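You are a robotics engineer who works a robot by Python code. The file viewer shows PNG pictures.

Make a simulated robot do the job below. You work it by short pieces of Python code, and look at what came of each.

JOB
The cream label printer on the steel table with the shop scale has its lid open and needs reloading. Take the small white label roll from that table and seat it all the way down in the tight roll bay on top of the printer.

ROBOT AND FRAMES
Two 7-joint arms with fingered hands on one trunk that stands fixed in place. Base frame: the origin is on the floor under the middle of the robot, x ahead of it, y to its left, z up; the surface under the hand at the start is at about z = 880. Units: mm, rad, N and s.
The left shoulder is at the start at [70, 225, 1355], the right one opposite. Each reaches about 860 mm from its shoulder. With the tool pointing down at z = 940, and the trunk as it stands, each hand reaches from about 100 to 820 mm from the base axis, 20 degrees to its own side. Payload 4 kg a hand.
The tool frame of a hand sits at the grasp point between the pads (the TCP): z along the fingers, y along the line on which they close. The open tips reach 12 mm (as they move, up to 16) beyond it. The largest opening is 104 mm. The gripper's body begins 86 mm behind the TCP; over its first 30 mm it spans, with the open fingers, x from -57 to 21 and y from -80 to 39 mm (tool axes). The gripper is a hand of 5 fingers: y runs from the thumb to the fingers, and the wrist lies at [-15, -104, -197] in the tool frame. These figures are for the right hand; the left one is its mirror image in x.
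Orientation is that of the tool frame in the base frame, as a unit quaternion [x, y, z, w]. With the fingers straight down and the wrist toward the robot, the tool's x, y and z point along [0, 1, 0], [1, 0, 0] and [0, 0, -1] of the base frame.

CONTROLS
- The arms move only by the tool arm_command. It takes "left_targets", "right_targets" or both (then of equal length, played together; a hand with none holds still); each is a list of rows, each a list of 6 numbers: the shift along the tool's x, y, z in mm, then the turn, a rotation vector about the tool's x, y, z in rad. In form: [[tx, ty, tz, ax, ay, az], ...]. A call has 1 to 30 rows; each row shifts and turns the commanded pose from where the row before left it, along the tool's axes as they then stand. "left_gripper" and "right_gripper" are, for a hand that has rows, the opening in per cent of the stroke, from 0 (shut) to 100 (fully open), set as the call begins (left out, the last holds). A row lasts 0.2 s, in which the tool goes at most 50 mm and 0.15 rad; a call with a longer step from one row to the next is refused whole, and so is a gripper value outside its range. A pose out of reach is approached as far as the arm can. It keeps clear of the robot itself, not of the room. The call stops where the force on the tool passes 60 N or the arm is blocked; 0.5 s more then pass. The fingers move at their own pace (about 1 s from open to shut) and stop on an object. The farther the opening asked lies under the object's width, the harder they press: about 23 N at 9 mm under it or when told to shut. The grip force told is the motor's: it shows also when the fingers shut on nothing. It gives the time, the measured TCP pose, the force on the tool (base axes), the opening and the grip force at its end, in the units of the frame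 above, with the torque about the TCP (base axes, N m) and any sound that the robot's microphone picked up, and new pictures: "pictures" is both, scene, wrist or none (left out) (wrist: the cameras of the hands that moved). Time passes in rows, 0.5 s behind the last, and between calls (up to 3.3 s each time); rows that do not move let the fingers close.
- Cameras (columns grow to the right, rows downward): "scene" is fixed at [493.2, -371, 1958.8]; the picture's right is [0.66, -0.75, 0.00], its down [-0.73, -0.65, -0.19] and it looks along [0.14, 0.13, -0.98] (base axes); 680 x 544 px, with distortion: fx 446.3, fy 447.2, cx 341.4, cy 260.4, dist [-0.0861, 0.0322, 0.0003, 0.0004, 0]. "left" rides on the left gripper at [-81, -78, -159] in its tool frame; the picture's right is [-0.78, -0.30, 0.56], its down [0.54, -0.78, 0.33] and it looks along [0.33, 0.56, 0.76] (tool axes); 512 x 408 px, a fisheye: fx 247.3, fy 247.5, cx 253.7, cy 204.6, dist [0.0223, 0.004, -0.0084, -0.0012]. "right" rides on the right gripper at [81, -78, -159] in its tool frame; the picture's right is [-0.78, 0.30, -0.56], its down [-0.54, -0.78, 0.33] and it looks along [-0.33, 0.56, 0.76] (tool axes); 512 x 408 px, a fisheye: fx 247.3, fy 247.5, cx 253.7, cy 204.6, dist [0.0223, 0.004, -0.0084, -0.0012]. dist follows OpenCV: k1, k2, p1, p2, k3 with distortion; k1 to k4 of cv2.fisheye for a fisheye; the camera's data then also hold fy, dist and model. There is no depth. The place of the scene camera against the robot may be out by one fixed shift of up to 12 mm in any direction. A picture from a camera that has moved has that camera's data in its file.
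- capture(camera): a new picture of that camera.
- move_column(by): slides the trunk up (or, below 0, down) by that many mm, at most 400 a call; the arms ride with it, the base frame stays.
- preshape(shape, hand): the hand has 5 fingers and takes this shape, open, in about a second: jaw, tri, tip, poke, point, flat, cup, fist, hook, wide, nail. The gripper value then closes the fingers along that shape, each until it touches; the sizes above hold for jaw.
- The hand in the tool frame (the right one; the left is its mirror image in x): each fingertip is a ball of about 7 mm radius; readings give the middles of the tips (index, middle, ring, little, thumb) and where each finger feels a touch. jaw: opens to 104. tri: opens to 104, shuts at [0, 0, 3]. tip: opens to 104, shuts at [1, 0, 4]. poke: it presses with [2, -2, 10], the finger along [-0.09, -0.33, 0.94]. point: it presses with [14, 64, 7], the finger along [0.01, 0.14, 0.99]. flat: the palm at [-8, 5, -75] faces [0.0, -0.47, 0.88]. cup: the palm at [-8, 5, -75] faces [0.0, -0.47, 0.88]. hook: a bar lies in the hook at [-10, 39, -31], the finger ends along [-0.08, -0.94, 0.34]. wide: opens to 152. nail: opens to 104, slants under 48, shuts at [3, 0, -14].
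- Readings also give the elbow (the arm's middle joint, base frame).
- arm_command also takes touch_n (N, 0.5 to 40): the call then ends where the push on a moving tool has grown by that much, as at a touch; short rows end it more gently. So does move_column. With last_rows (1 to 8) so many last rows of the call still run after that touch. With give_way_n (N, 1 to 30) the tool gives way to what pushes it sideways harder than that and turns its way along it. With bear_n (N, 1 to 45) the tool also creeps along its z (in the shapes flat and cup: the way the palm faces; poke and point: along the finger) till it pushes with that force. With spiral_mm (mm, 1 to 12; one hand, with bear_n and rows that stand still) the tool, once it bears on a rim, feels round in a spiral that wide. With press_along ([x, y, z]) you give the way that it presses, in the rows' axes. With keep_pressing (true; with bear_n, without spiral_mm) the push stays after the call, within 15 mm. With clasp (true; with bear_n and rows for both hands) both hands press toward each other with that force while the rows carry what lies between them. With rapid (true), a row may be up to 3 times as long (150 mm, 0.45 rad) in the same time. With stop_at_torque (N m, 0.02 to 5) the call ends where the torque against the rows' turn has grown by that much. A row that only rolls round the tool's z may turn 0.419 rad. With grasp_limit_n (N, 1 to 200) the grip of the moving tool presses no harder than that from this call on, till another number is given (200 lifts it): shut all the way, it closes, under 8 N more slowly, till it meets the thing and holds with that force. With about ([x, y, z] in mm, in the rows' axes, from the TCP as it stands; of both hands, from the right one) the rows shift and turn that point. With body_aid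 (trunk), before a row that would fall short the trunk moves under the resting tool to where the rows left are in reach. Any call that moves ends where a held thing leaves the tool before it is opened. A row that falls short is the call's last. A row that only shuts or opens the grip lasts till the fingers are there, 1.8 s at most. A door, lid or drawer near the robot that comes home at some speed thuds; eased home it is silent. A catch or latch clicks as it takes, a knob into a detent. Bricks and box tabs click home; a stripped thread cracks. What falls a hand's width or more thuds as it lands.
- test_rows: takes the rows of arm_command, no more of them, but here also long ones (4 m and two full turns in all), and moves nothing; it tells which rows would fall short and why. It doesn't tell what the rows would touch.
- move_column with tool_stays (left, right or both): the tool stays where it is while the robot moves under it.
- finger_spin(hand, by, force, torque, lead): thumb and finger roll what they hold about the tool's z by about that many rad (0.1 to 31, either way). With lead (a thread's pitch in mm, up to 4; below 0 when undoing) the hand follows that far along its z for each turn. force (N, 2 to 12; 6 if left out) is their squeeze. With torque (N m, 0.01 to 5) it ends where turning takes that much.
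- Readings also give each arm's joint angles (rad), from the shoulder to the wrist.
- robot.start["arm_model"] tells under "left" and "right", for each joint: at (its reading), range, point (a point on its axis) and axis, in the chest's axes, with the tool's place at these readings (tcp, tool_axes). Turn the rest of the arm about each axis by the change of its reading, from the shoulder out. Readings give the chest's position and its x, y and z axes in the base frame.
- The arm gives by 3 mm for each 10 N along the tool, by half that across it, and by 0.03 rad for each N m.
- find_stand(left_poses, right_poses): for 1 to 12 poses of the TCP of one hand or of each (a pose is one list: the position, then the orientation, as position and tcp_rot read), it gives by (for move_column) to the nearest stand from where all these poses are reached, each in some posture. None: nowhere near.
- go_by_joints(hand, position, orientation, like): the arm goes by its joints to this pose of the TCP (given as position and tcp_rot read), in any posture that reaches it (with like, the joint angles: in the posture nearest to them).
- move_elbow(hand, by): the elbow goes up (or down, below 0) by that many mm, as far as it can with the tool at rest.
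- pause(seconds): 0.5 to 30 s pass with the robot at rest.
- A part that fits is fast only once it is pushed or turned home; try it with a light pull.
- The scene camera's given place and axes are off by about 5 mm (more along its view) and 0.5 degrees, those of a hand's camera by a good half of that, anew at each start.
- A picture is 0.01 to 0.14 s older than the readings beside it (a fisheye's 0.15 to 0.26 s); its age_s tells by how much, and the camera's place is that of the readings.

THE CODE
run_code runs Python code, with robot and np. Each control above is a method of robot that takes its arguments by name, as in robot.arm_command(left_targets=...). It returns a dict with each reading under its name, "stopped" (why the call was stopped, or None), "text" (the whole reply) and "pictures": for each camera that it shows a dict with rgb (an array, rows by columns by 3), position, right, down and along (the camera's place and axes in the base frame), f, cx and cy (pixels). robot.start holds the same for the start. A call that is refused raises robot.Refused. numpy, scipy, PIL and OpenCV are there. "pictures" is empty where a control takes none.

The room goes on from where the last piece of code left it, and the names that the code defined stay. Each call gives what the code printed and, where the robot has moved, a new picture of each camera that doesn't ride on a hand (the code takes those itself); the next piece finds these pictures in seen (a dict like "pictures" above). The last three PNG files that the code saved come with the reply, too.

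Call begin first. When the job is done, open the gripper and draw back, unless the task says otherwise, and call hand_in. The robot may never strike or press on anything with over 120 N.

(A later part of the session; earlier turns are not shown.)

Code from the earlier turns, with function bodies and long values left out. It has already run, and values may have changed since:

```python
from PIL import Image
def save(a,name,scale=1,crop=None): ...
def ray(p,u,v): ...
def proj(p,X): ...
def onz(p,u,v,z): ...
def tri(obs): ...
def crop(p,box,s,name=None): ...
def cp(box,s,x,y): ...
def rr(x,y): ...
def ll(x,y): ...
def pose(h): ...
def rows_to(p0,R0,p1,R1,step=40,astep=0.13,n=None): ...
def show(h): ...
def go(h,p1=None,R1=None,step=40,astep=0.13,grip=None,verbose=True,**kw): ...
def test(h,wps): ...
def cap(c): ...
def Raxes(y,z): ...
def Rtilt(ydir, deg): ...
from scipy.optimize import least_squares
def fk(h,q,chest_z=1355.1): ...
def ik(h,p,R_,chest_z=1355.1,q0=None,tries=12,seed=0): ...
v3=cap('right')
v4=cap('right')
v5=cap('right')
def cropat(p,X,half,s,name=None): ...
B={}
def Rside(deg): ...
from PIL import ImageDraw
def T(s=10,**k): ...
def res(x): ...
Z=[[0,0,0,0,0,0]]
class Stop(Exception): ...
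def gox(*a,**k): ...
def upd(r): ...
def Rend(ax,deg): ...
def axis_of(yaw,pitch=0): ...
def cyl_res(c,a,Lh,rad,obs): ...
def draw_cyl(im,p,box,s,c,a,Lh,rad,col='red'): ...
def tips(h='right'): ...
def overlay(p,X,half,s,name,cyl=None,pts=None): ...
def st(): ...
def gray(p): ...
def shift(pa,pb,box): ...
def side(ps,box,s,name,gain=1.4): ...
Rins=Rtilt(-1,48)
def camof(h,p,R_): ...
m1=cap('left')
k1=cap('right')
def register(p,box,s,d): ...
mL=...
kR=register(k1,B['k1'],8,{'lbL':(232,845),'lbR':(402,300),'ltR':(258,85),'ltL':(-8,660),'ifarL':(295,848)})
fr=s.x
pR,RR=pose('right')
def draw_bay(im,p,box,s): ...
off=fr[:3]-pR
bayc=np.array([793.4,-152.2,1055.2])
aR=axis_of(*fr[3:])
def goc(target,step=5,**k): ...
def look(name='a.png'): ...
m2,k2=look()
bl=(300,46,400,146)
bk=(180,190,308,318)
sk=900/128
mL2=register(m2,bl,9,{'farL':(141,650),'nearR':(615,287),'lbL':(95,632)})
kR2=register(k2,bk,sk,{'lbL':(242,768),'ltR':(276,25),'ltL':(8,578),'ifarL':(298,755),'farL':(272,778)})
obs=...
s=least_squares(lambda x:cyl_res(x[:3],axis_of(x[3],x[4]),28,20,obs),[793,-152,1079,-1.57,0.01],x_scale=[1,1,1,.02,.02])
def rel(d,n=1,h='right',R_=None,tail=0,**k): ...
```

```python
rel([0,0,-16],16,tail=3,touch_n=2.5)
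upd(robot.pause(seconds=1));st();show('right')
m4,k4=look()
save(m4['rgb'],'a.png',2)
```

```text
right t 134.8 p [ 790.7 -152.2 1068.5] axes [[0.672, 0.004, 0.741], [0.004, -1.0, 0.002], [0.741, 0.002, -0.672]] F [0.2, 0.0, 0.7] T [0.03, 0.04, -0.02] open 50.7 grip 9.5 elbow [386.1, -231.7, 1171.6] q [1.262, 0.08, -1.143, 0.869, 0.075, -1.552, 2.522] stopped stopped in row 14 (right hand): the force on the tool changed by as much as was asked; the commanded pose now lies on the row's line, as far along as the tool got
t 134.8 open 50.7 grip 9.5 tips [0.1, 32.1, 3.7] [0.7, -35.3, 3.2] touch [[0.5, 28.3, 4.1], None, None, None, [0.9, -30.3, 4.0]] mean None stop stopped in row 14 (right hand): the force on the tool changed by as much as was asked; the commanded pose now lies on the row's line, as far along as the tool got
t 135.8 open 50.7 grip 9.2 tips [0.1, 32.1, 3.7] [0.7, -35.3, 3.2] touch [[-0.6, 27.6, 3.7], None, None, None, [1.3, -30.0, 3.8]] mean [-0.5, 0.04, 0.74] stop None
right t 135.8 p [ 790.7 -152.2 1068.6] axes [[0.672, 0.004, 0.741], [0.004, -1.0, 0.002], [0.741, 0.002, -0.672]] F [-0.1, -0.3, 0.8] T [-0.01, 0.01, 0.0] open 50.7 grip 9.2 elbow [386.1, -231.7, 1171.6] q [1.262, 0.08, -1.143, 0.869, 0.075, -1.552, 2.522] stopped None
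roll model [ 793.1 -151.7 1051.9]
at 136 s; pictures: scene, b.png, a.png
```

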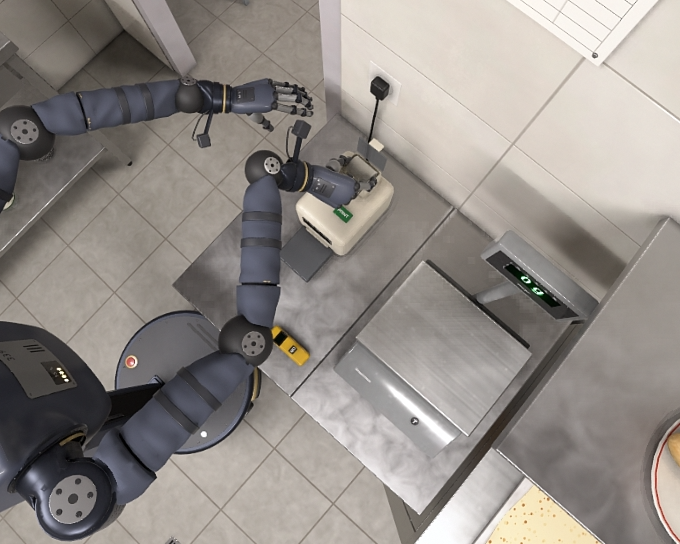

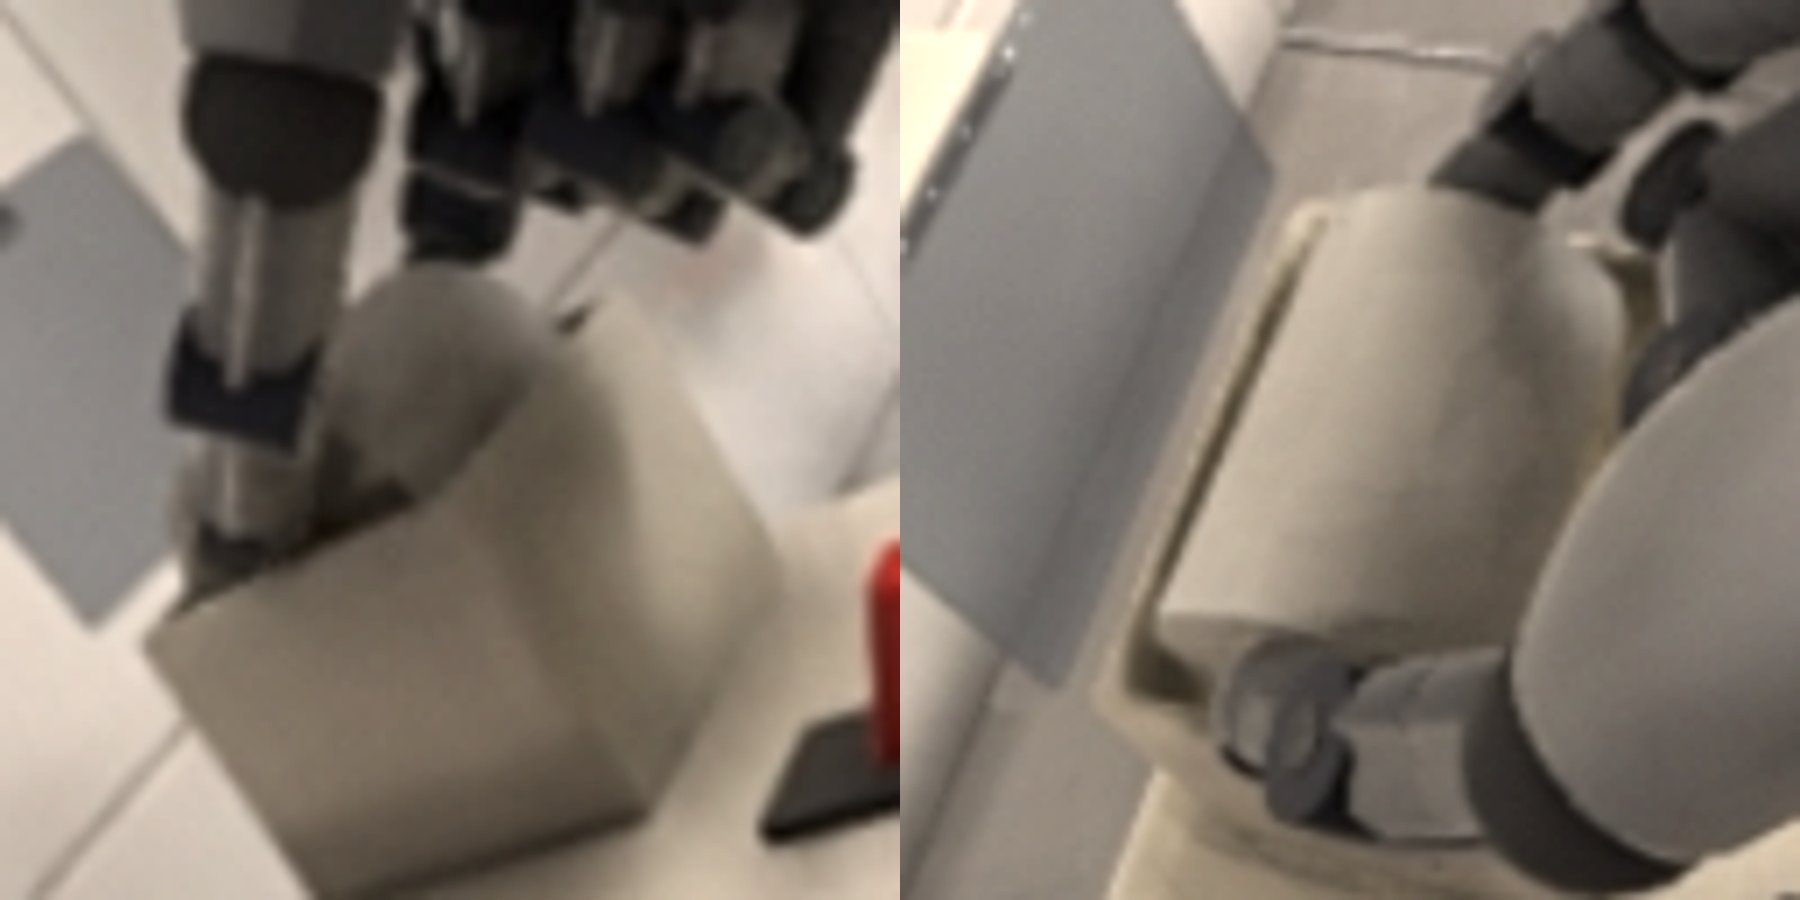

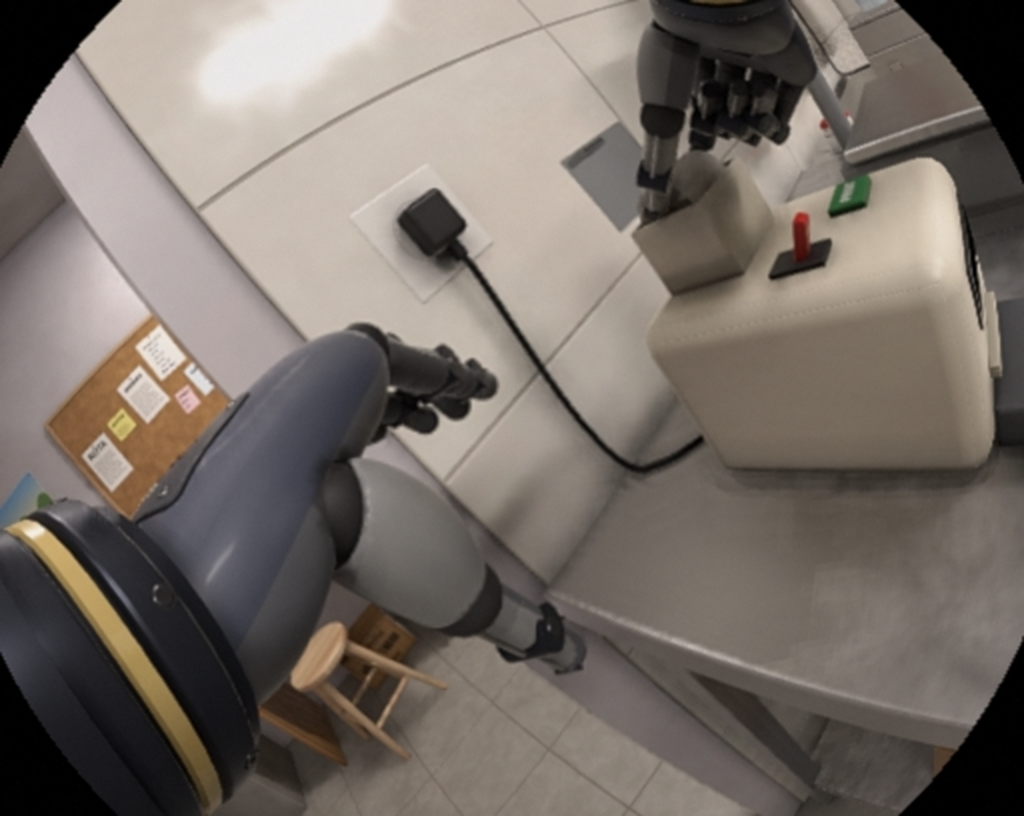

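```python
rel([0,0,1.2],1,tail=1)
r=upd(robot.arm_command(right_targets=Z*6,right_gripper=68));print(r['text'])
m5,k5=look()
rel([-5,0,25],5)
rel([-55,0,25],5)
upd(robot.pause(seconds=0.5))
k6=cap('right');_,B['k6']=cropat(k6,bayc,64,8,'a.png')
```

```text
right t 136.6 p [ 792.9 -151.9 1070. ] axes [[0.672, 0.004, 0.741], [0.004, -1.0, 0.002], [0.741, 0.002, -0.672]] F [0.3, -0.3, -0.9] T [0.01, 0.0, 0.03] open 50.7 grip 9.4 elbow [388.0, -233.8, 1171.0] q [1.264, 0.082, -1.141, 0.869, 0.075, -1.552, 2.52] stopped None
t 136.6 open 50.7 grip 9.4 tips [0.1, 32.1, 3.7] [0.7, -35.3, 3.2] touch [[0.7, 26.9, 3.8], None, None, None, [-0.1, -30.6, 3.7]] mean None stop None
t: 138.7
left_position: [792.9, 63.0, 1029.0]
left_tcp_rot: [0.882, 0.364, 0.114, 0.278]
left_ft_force: [-0.4, 0.1, 0.6]
left_mean force: [-0.11, 0.09, -0.01]
left_ft_torque: [-0.01, -0.03, 0.01]
left_opening: 103.8
left_grip_force: 0.0
left_shape: jaw
left_fingertips: [[-6.6, 58.0, 3.1], [10.4, 59.7, 4.2], [27.9, 59.8, 0.4], [43.0, 57.5, -18.1], [-0.8, -58.6, 1.7]]
left_joint angles: [1.6, 0.264, -2.316, 0.778, -2.267, -0.424, -2.019]
left_elbow: [395.0, 300.0, 1262.9]
right_position: [792.9, -152.0, 1070.3]
right_tcp_rot: [0.914, 0.002, 0.405, 0.0]
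right_ft_force: [0.9, 0.1, 0.9]
right_mean force: [-0.03, -0.1, -0.07]
right_ft_torque: [0.03, 0.0, -0.01]
right_opening: 72.1
right_grip_force: 0.1
right_shape: tip
right_fingertips: [[0.4, 42.0, 4.2], [-8.3, -3.9, -47.0], [-24.6, -7.0, -55.3], [-36.0, -7.6, -62.4], [0.0, -44.0, 3.3]]
right_joint angles: [1.264, 0.082, -1.143, 0.871, 0.075, -1.553, 2.52]
right_elbow: [388.0, -233.8, 1171.0]
right joints allow a turn about the tool's z of: [0.873, -4.014]
trunk travel left (down, up): [-760.0, 180.0]
chest position: [0.1, -0.8, 1265.1]
chest axes: [[1.0, 0.0, -0.0002], [0.0, 1.0, 0.0], [0.0002, 0.0, 1.0]]
roll model [ 795.3 -151.5 1053.6]
right t 140.1 p [ 787.6 -152.6 1096.3] axes [[0.672, 0.004, 0.741], [0.004, -1.0, 0.002], [0.741, 0.002, -0.672]] F [-0.4, -0.1, 0.6] T [-0.01, -0.04, 0.02] open 72.1 grip 0.1 elbow [391.7, -240.2, 1179.5] q [1.286, 0.099, -1.122, 0.93, 0.082, -1.609, 2.489] stopped None
t 140.1 open 72.1 grip 0.1 tips [0.4, 42.0, 4.2] [0.0, -44.0, 3.3] touch None mean None stop None
right t 141.4 p [ 732.6 -151.  1120.1] axes [[0.67, 0.006, 0.742], [0.005, -1.0, 0.004], [0.742, 0.001, -0.67]] F [-0.4, -0.9, 0.3] T [0.02, -0.01, 0.01] open 72.1 grip 0.0 elbow [383.9, -282.0, 1170.8] q [1.253, 0.22, -1.114, 1.286, 0.103, -1.841, 2.498] stopped None
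t 141.4 open 72.1 grip 0.0 tips [0.4, 42.0, 4.2] [0.0, -44.0, 3.3] touch None mean None stop None
box (147, 203, 275, 331) s 8
at 142 s; pictures: scene, b.png, a.png
```

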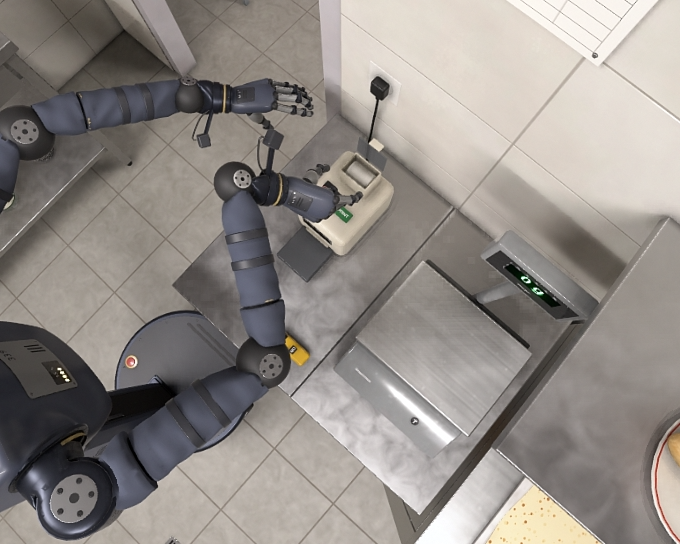

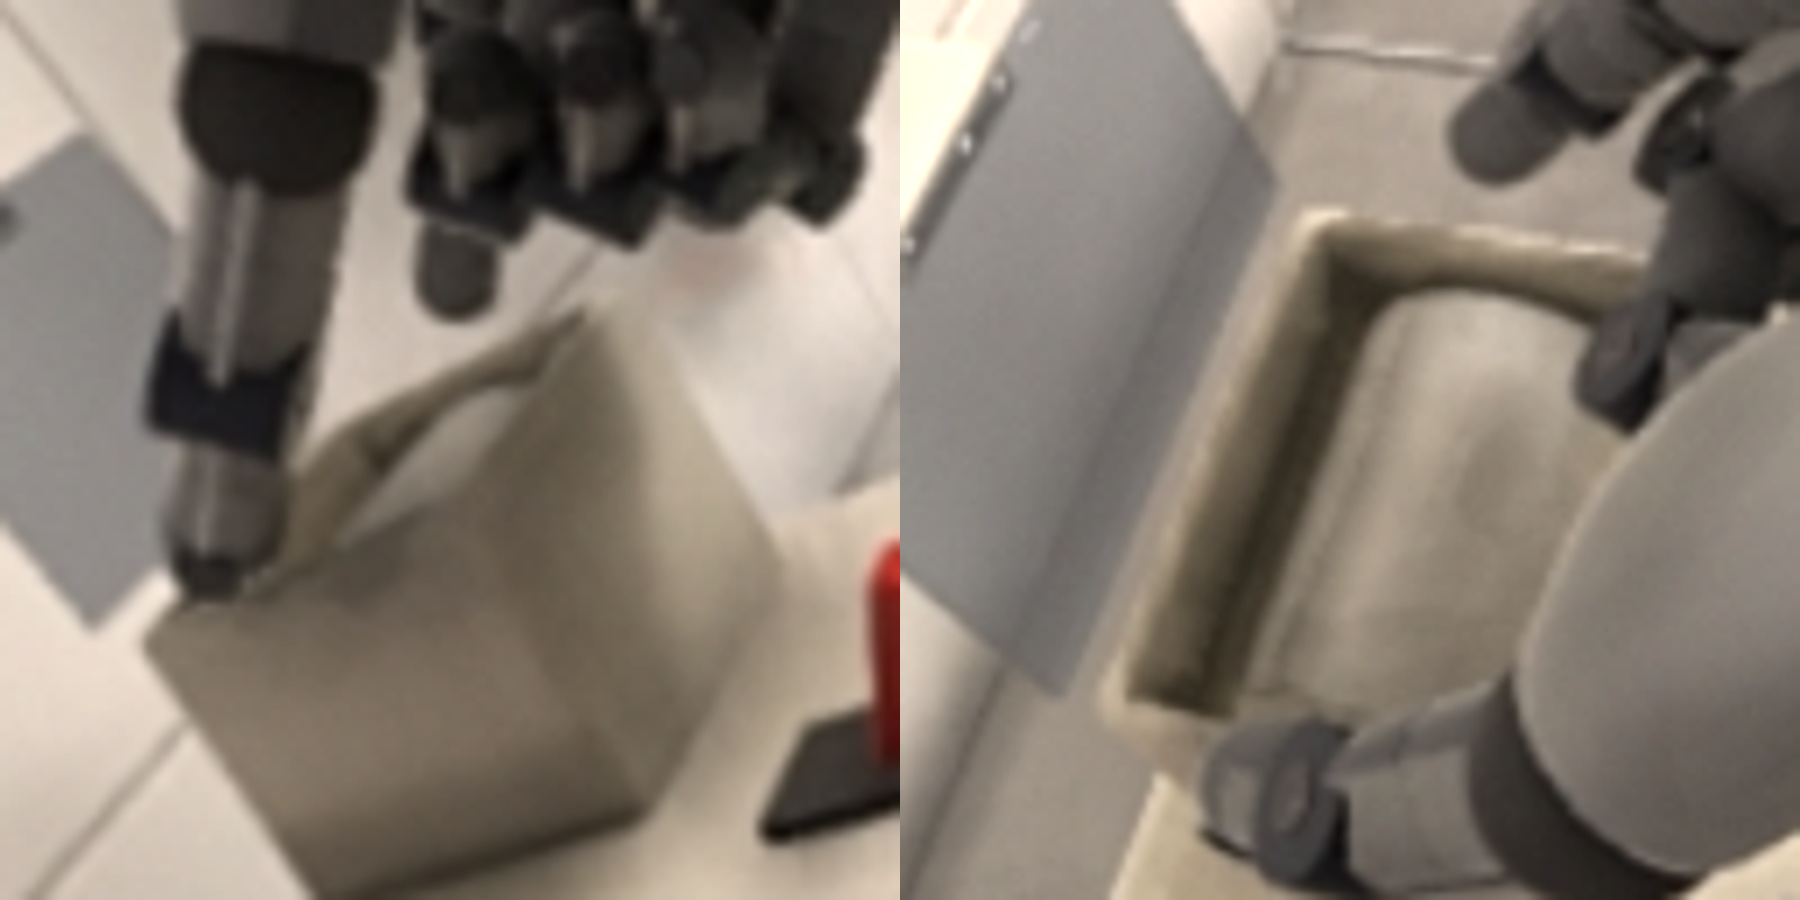

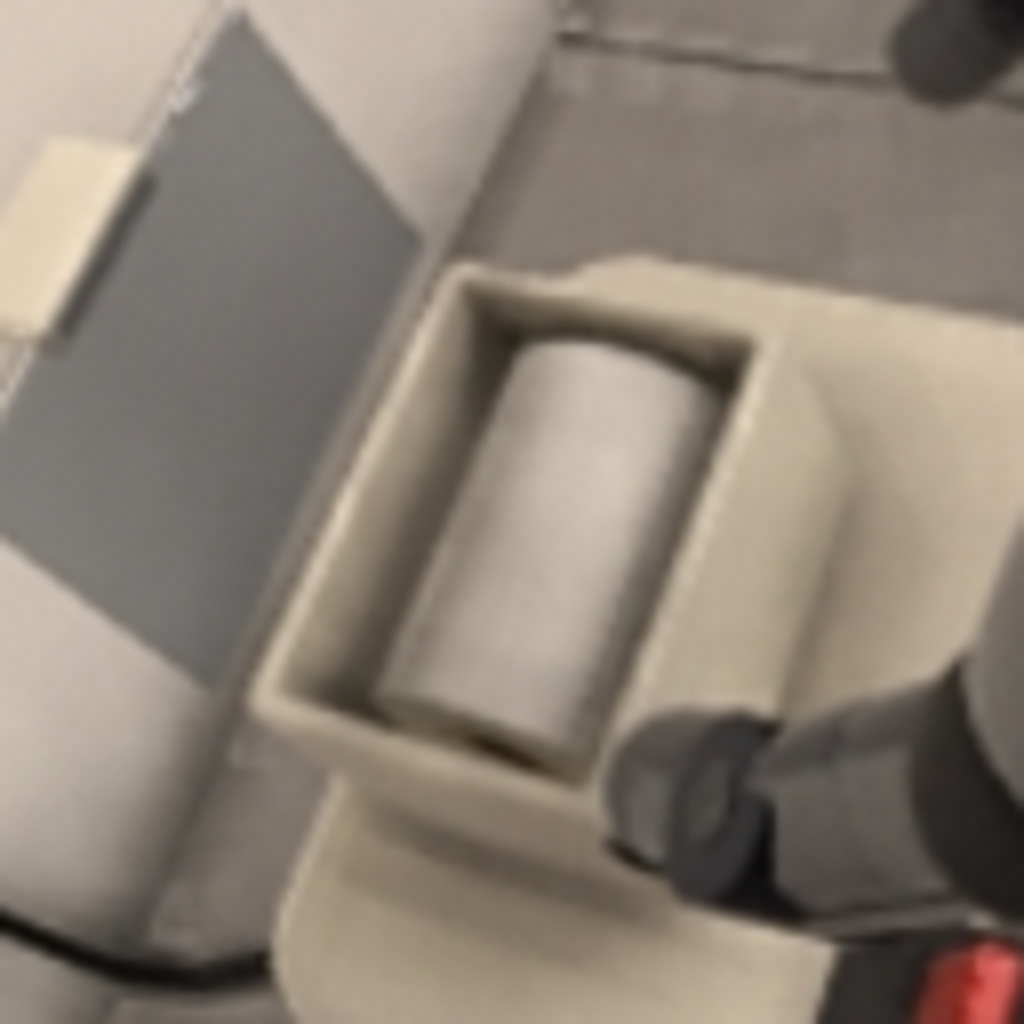

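```python
rel([8,-85,-8],6)
upd(robot.pause(seconds=0.5))
k7=cap('right');_,B['k7']=cropat(k7,bayc,64,8,'a.png')
k6r=register(k6,B['k6'],8,{'farR':(452,262),'farL':(248,710),'lbR':(425,243),'lbL':(214,696),'ltR':(238,5),'ifarR':(465,283),'ifarL':(272,697)})
obs=[(k6r,B['k6'],8,[(410,620),(490,410)],[(378,695),(450,703),(540,738),(590,775)],[(525,352),(580,338),(650,355),(715,395)]),
     (mL2,bl,9,[(350,530),(420,440)],[],[(460,403),(510,387)])]
s=least_squares(lambda x:cyl_res(x[:3],axis_of(x[3],x[4]),28,20,obs),[793,-152,1032,-1.57,0.01],x_scale=[1,1,1,.02,.02])
print(s.x,np.degrees(s.x[3:]),s.fun);fr3=s.x
ims=[]
for p,box in((v3,(141,203,269,331)),(v4,(117,277,245,405)),(v5,(155,155,283,283))):
    im=Image.fromarray(np.clip(np.array(crop(p,box,5))*1.5,0,255).astype(np.uint8));d=ImageDraw.Draw(im)
    for z,col in((1055,'lime'),(1012,'red')):
        q=[[818.3,-185.6,z],[818.3,-118.9,z],[768.6,-118.9,z],[768.6,-185.6,z],[818.3,-185.6,z]]
        uv=(proj(p,q)+.5-np.array(box[:2]))*5;d.line([tuple(x) for x in uv],fill=col)
    ims.append(np.array(im))
save(np.hstack(ims),'b.png')
```

```text
right t 143.7 p [ 740.2 -238.4 1112.4] axes [[0.672, 0.004, 0.741], [0.003, -1.0, 0.003], [0.741, -0.0, -0.672]] F [-0.2, -0.2, -0.1] T [-0.04, 0.0, 0.0] open 72.1 grip 0.1 elbow [362.5, -339.1, 1160.9] q [1.204, 0.412, -1.066, 1.367, 0.131, -1.737, 2.442] stopped None
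t 143.7 open 72.1 grip 0.1 tips [0.4, 42.0, 4.2] [0.0, -44.0, 3.3] touch None mean None stop None
box (118, 278, 246, 406) s 8
shift [ 2.1 -2.1 -4.1] res [-0.1  0.1 -0.2 -0.2  0.4 -0.1  0.1  0.3  0.3  0.  -0.6  0.1  0.1 -0.3]
[ 795.3 -155.4 1030.6   -1.6    0.1] [-92.4   2.9] [-1.   0.9  0.1  0.2  0.5  1.1  0.2  0.2  0.6  0.4  0.1  0.2  0.3  0.1]
at 144 s; pictures: scene, a.png, b.png
```

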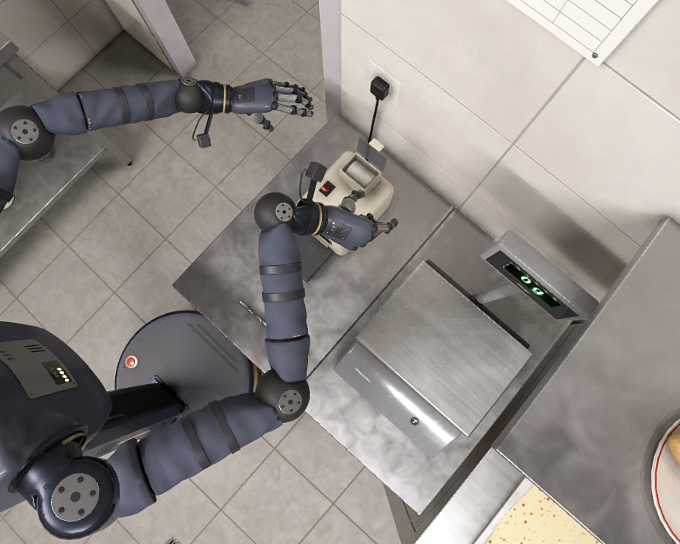

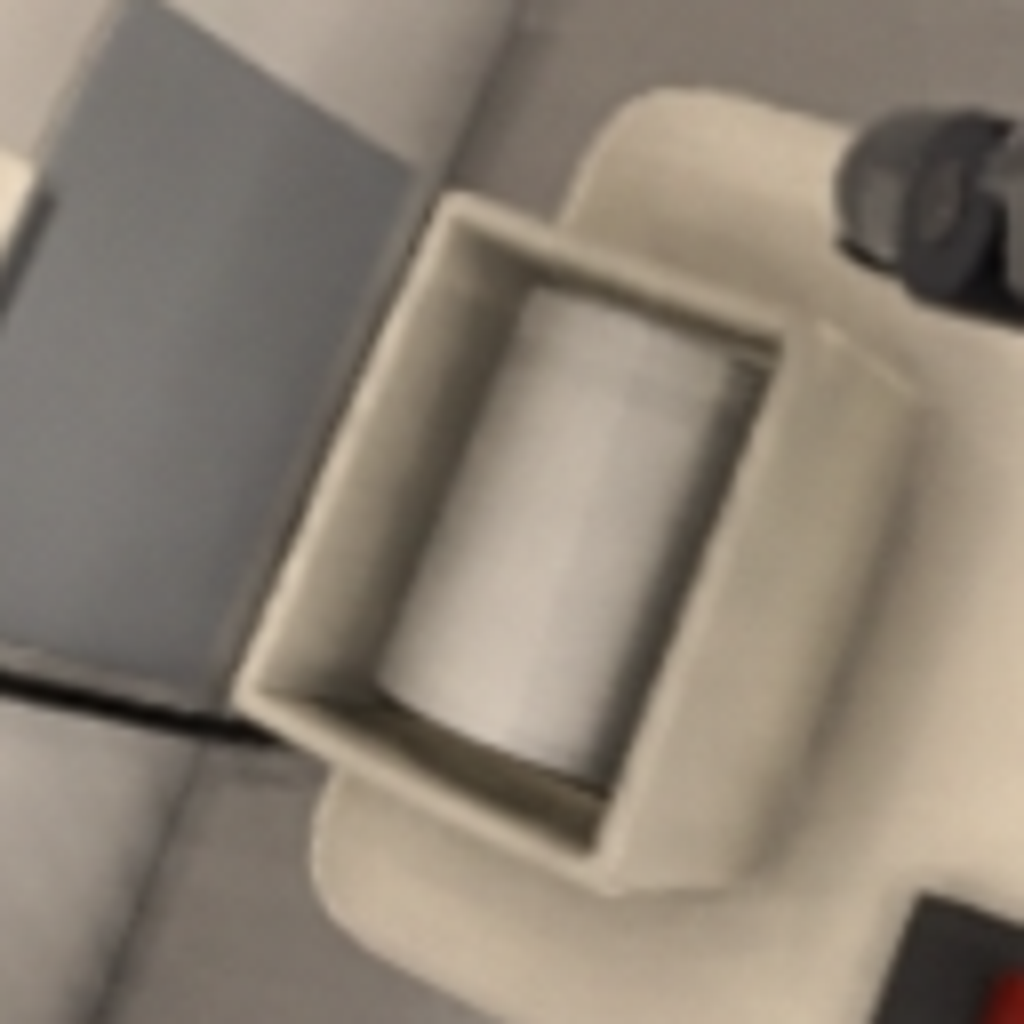

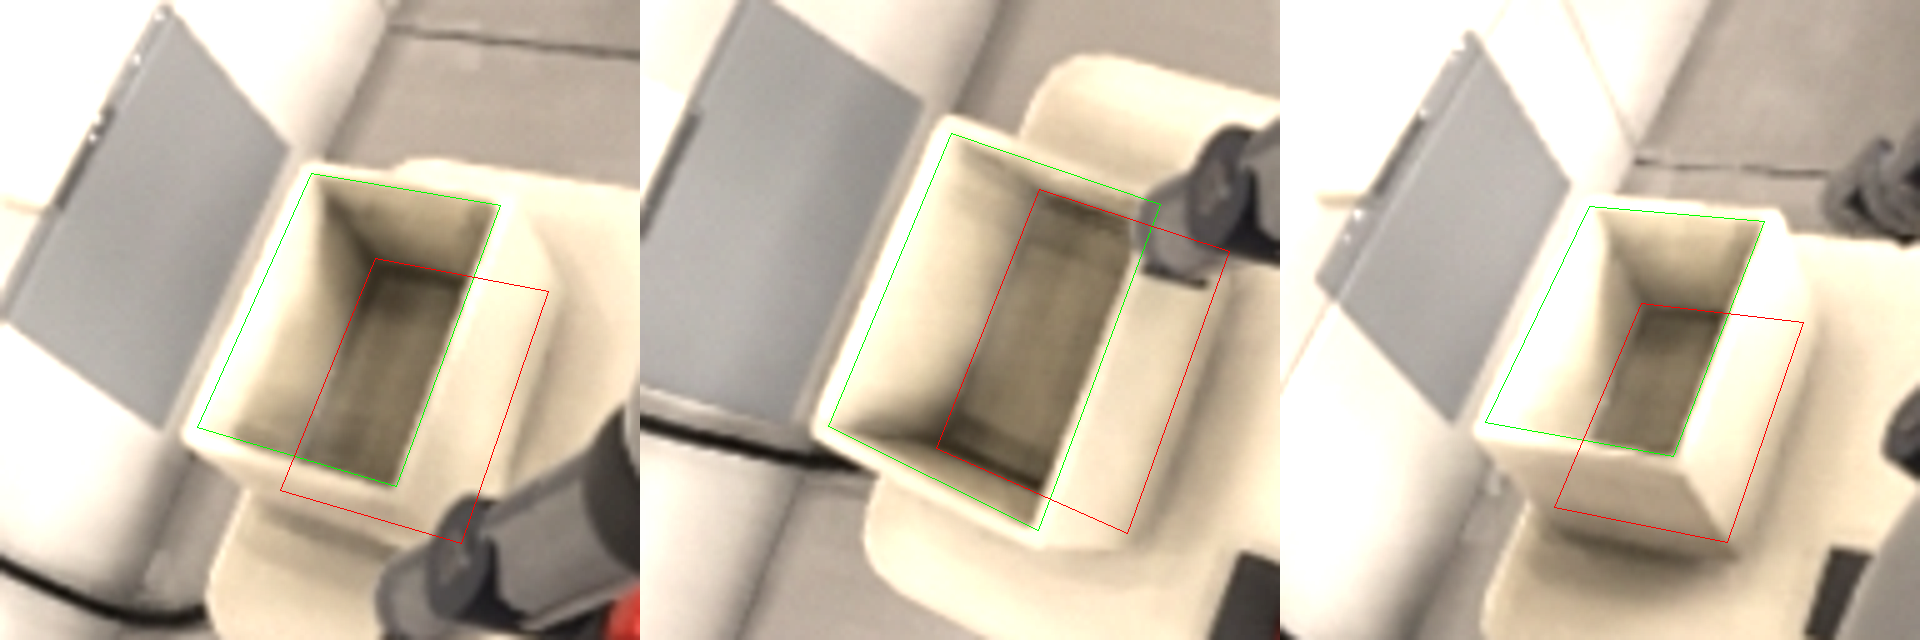

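```python
rel([0,60,15],4)
upd(robot.preshape(shape='poke',hand='right'));upd(robot.pause(seconds=0.5));st()
tipo=Rins.apply([2,-2,10])
top=np.array([795.5,-153.5,1053.])
gox('right',top+[-4,0,45]-tipo,Rins,step=12)
gox('right',top+[-2,0,14]-tipo,Rins,step=6,touch_n=2)
upd(robot.pause(seconds=0.5));print(tips())
m8,k8=look()
```

```text
right t 145.5 p [ 739.6 -176.9 1127.5] axes [[0.672, 0.002, 0.741], [0.002, -1.0, 0.001], [0.741, 0.001, -0.672]] F [0.7, -0.1, -0.1] T [0.05, -0.01, 0.0] open 72.1 grip 0.0 elbow [380.8, -294.4, 1174.0] q [1.257, 0.267, -1.093, 1.292, 0.113, -1.81, 2.466] stopped None
t 145.5 open 72.1 grip 0.0 tips [0.4, 42.0, 4.2] [0.0, -44.0, 3.3] touch None mean None stop None
t 147.6 open 0.0 grip 0.0 tips [1.6, 0.1, 2.6] [6.0, -1.9, -40.2] touch None mean [0.03, -0.35, 0.38] stop None
right t 149.0 p [ 782.3 -156.1 1103.5] axes [[0.667, -0.001, 0.745], [0.001, -1.0, -0.002], [0.745, 0.002, -0.667]] F [0.3, 0.8, 0.3] T [-0.01, -0.02, 0.03] open 0.0 grip 0.1 elbow [388.8, -248.8, 1180.6] q [1.281, 0.124, -1.1, 0.983, 0.077, -1.637, 2.477] stopped None
right t 150.8 p [ 786.5 -155.9 1072. ] axes [[0.668, -0.006, 0.744], [-0.008, -1.0, -0.001], [0.744, -0.005, -0.668]] F [0.0, 0.3, -0.2] T [0.03, 0.0, 0.02] open 0.0 grip 0.2 elbow [386.4, -241.2, 1166.6] q [1.255, 0.105, -1.14, 0.922, 0.075, -1.585, 2.529] stopped None
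[[ 789.4 -155.9 1071.7]
 [ 745.4 -152.7 1096.9]
 [ 729.1 -147.9 1091. ]
 [ 715.7 -145.7 1087. ]
 [ 760.8 -152.6 1104.7]]
roll model [ 788.8 -155.3 1055.5]
at 151 s; pictures: scene, a.png, b.png
```

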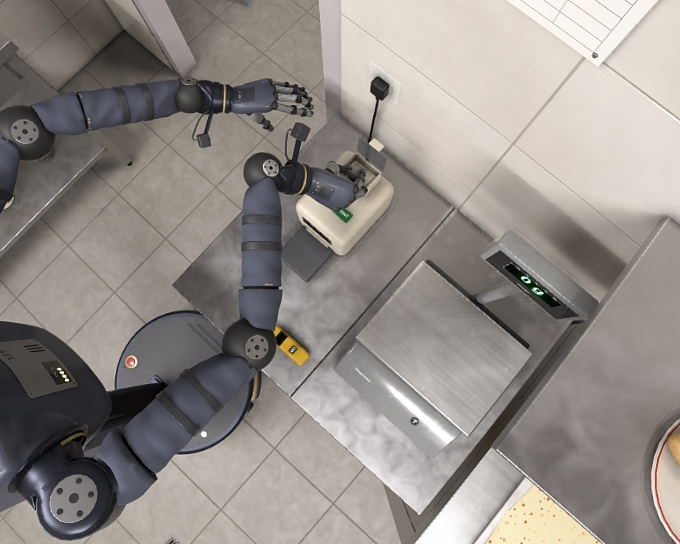

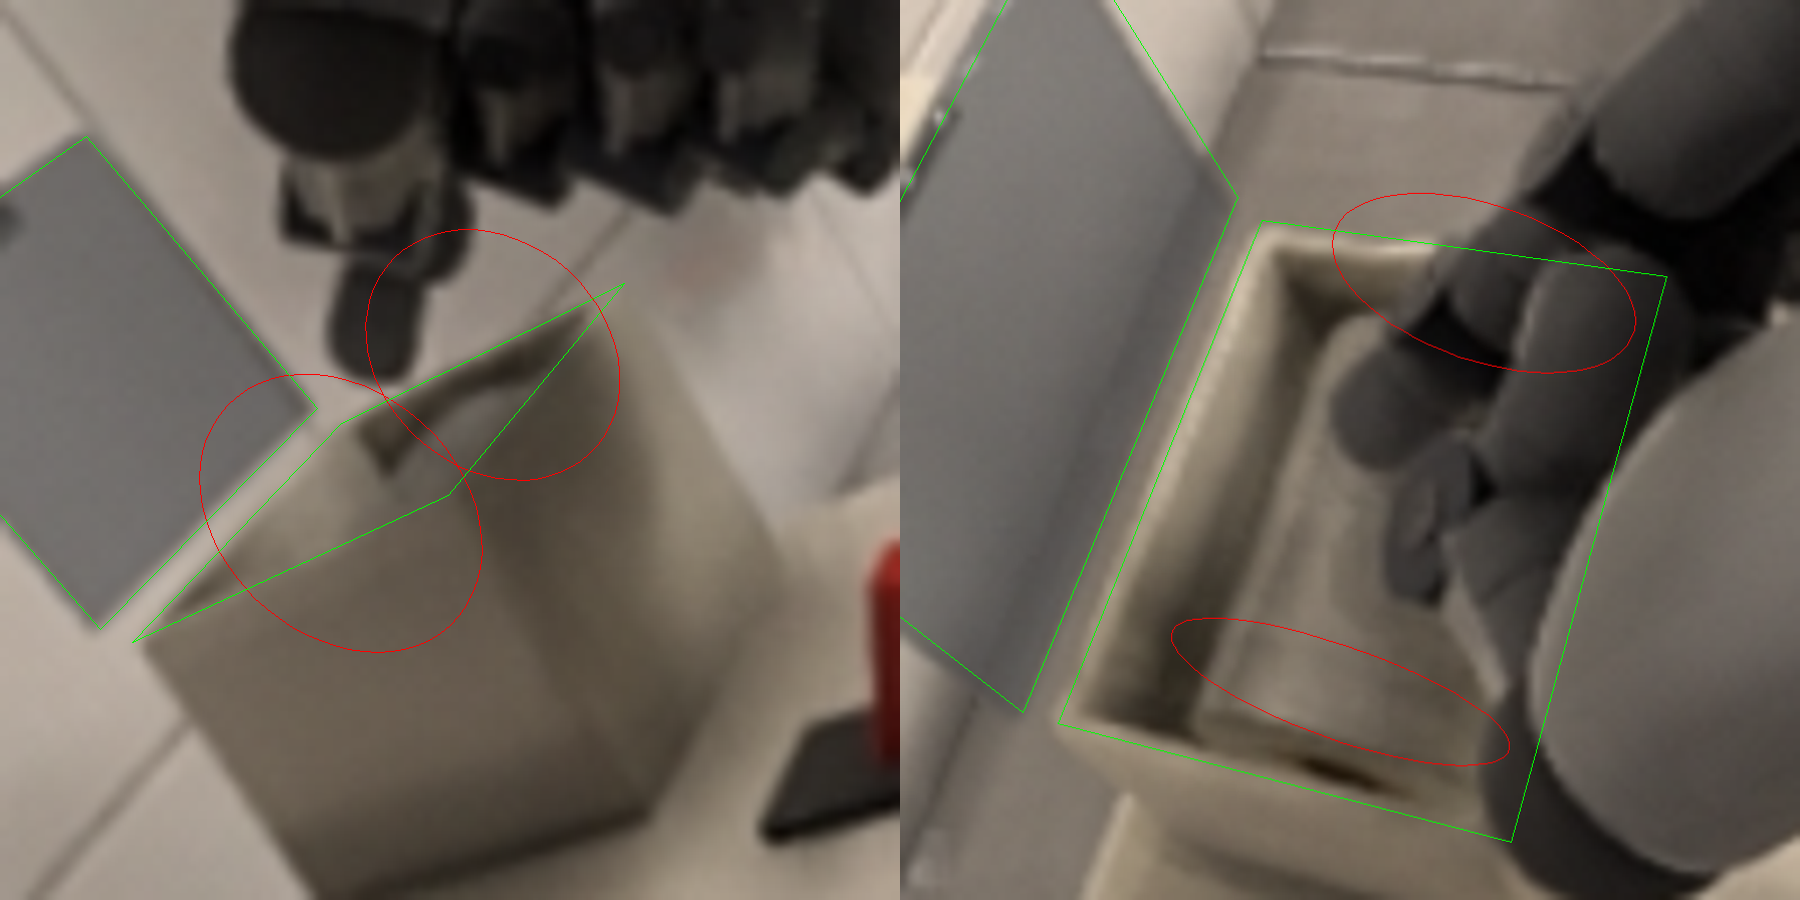

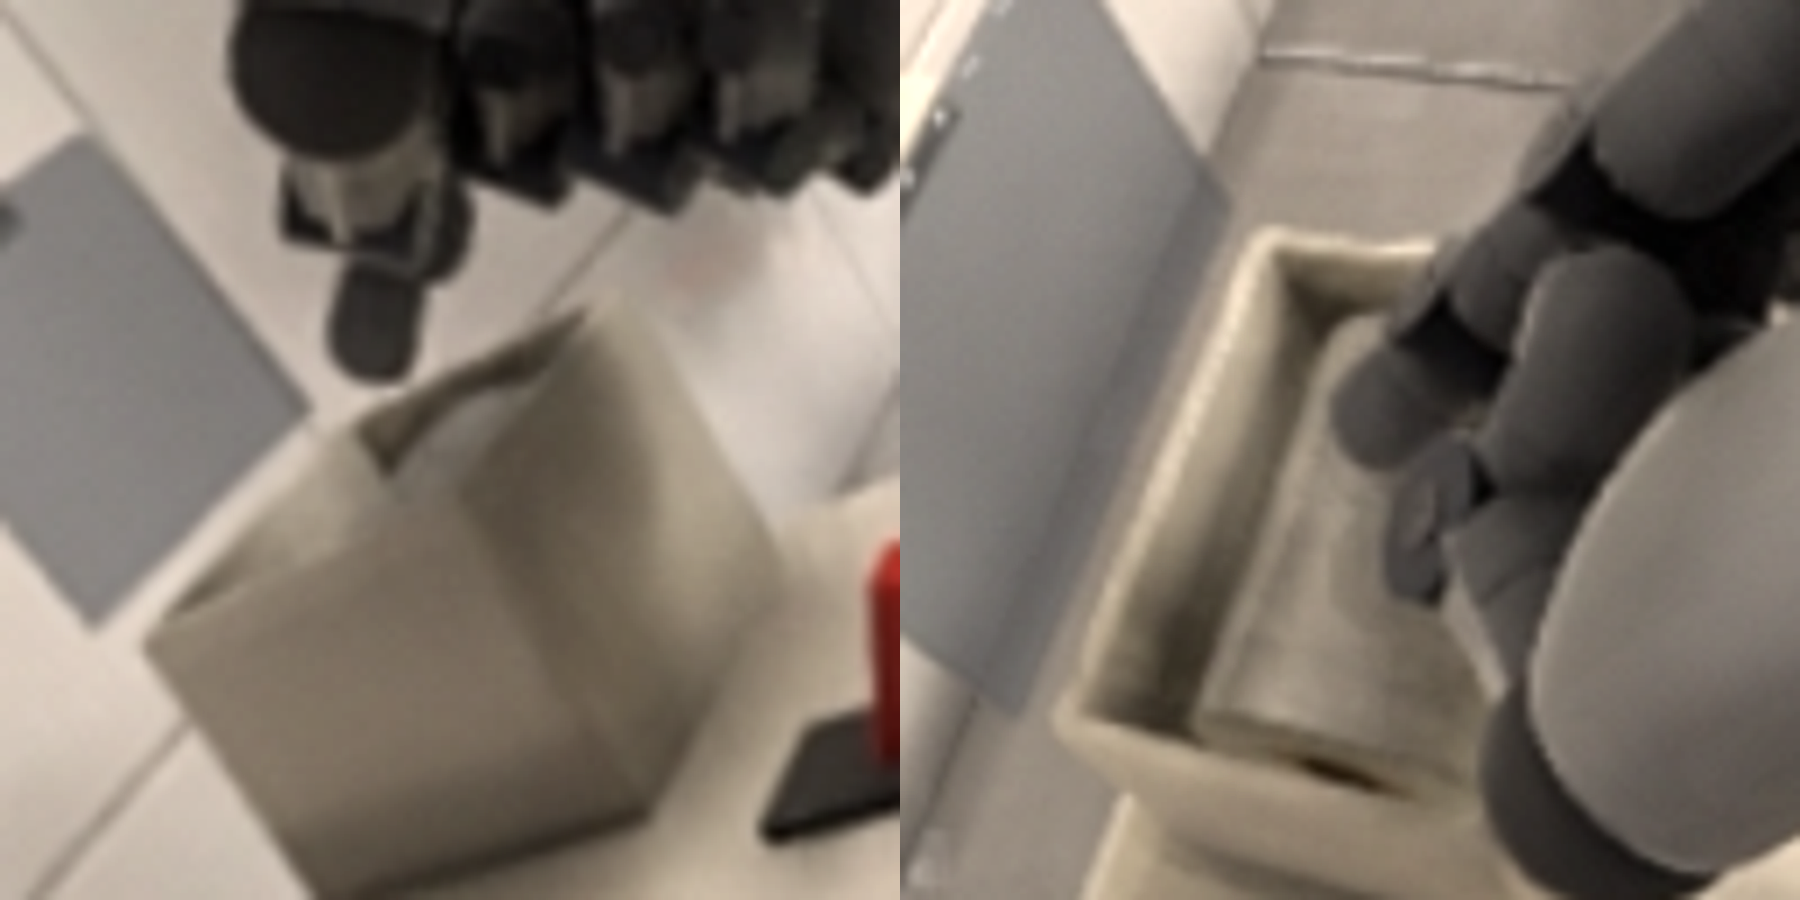

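```python
rel([7,2,0],2,tail=1)
rel([0,0,-20],20,touch_n=2);print('first touch',tips()[0])
rel([0,0,-5],10,touch_n=6)
upd(robot.pause(seconds=1));st();print('pressed',tips()[0])
m9,k9=look('c.png')
rel([0,0,7],4,tail=1)
rel([0,0,-12],12,touch_n=2);print('second touch',tips()[0])
rel([-3,0,25],5)
```

```text
right t 152.0 p [ 792.6 -153.  1071.2] axes [[0.668, -0.006, 0.744], [-0.008, -1.0, -0.001], [0.744, -0.005, -0.668]] F [0.0, -0.1, 1.0] T [-0.02, 0.02, -0.01] open 0.0 grip 0.0 elbow [386.2, -233.9, 1174.8] q [1.267, 0.079, -1.136, 0.864, 0.073, -1.557, 2.525] stopped None
t 152.0 open 0.0 grip 0.0 tips [1.6, 0.1, 2.6] [7.0, -3.0, -40.8] touch None mean None stop None
right t 155.0 p [ 793.1 -153.3 1062.7] axes [[0.668, -0.006, 0.744], [-0.008, -1.0, -0.001], [0.744, -0.005, -0.668]] F [-0.1, -0.8, 1.7] T [0.0, -0.01, -0.01] open 0.0 grip 0.0 elbow [384.7, -232.7, 1166.2] q [1.253, 0.075, -1.138, 0.855, 0.063, -1.545, 2.536] stopped stopped in row 12 (right hand): the force on the tool changed by as much as was asked; the commanded pose now lies on the row's line, as far along as the tool got
t 155.0 open 0.0 grip 0.0 tips [1.9, 0.3, 2.9] [7.0, -3.0, -40.8] touch [[-3.5, 4.2, 9.6], None, None, None, None] mean None stop stopped in row 12 (right hand): the force on the tool changed by as much as was asked; the commanded pose now lies on the row's line, as far along as the tool got
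first touch [ 796.5 -153.6 1062.2]
right t 157.3 p [ 792.1 -152.9 1059. ] axes [[0.667, -0.005, 0.745], [-0.006, -1.0, -0.001], [0.745, -0.004, -0.667]] F [0.3, -0.7, 3.8] T [0.04, -0.04, 0.01] open 0.0 grip 0.0 elbow [383.6, -228.9, 1167.3] q [1.246, 0.073, -1.138, 0.852, 0.058, -1.536, 2.541] stopped None
t 157.3 open 0.0 grip 0.0 tips [4.1, -7.8, 0.8] [7.0, -3.0, -40.8] touch [[-0.9, -5.8, 6.8], None, None, None, None] mean None stop None
t 158.3 open 0.0 grip 0.0 tips [3.5, -5.6, -0.7] [7.0, -3.0, -40.8] touch [[-1.5, -6.2, 7.1], None, None, None, None] mean [0.03, -0.43, 3.74] stop None
pressed [ 794.6 -147.  1061.6]
roll model [ 795.2 -152.1 1041.8]
right t 159.5 p [ 791.8 -153.4 1064.1] axes [[0.667, -0.007, 0.745], [-0.007, -1.0, -0.003], [0.745, -0.003, -0.667]] F [0.2, 0.3, 0.6] T [0.04, -0.02, 0.01] open 0.0 grip 0.1 elbow [387.1, -234.1, 1170.3] q [1.253, 0.073, -1.133, 0.855, 0.059, -1.545, 2.532] stopped None
t 159.5 open 0.0 grip 0.1 tips [1.1, -1.0, 1.9] [7.0, -3.0, -40.8] touch None mean None stop None
right t 161.3 p [ 791.9 -153.  1061.9] axes [[0.667, -0.006, 0.745], [-0.008, -1.0, -0.001], [0.745, -0.005, -0.667]] F [0.3, 0.2, 1.0] T [-0.01, -0.02, 0.0] open 0.0 grip 0.1 elbow [387.1, -234.1, 1170.3] q [1.25, 0.072, -1.133, 0.85, 0.058, -1.541, 2.534] stopped stopped in row 6 (right hand): the force on the tool changed by as much as was asked; the commanded pose now lies on the row's line, as far along as the tool got
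t 161.3 open 0.0 grip 0.1 tips [1.4, -1.2, 3.1] [7.0, -3.0, -40.8] touch [[-2.5, 2.2, 8.9], None, None, None, None] mean None stop stopped in row 6 (right hand): the force on the tool changed by as much as was asked; the commanded pose now lies on the row's line, as far along as the tool got
second touch [ 795.2 -151.8 1060.9]
right t 162.7 p [ 790.1 -153.6 1085.5] axes [[0.67, -0.006, 0.742], [-0.008, -1.0, -0.001], [0.742, -0.005, -0.67]] F [-0.7, -0.4, 0.0] T [-0.01, 0.0, 0.01] open 0.0 grip 0.1 elbow [390.6, -236.7, 1178.6] q [1.274, 0.084, -1.112, 0.894, 0.065, -1.587, 2.501] stopped None
t 162.7 open 0.0 grip 0.1 tips [1.8, 1.4, 2.7] [7.0, -3.0, -40.8] touch None mean None stop None
at 163 s; pictures: scene, c.png, b.png
```

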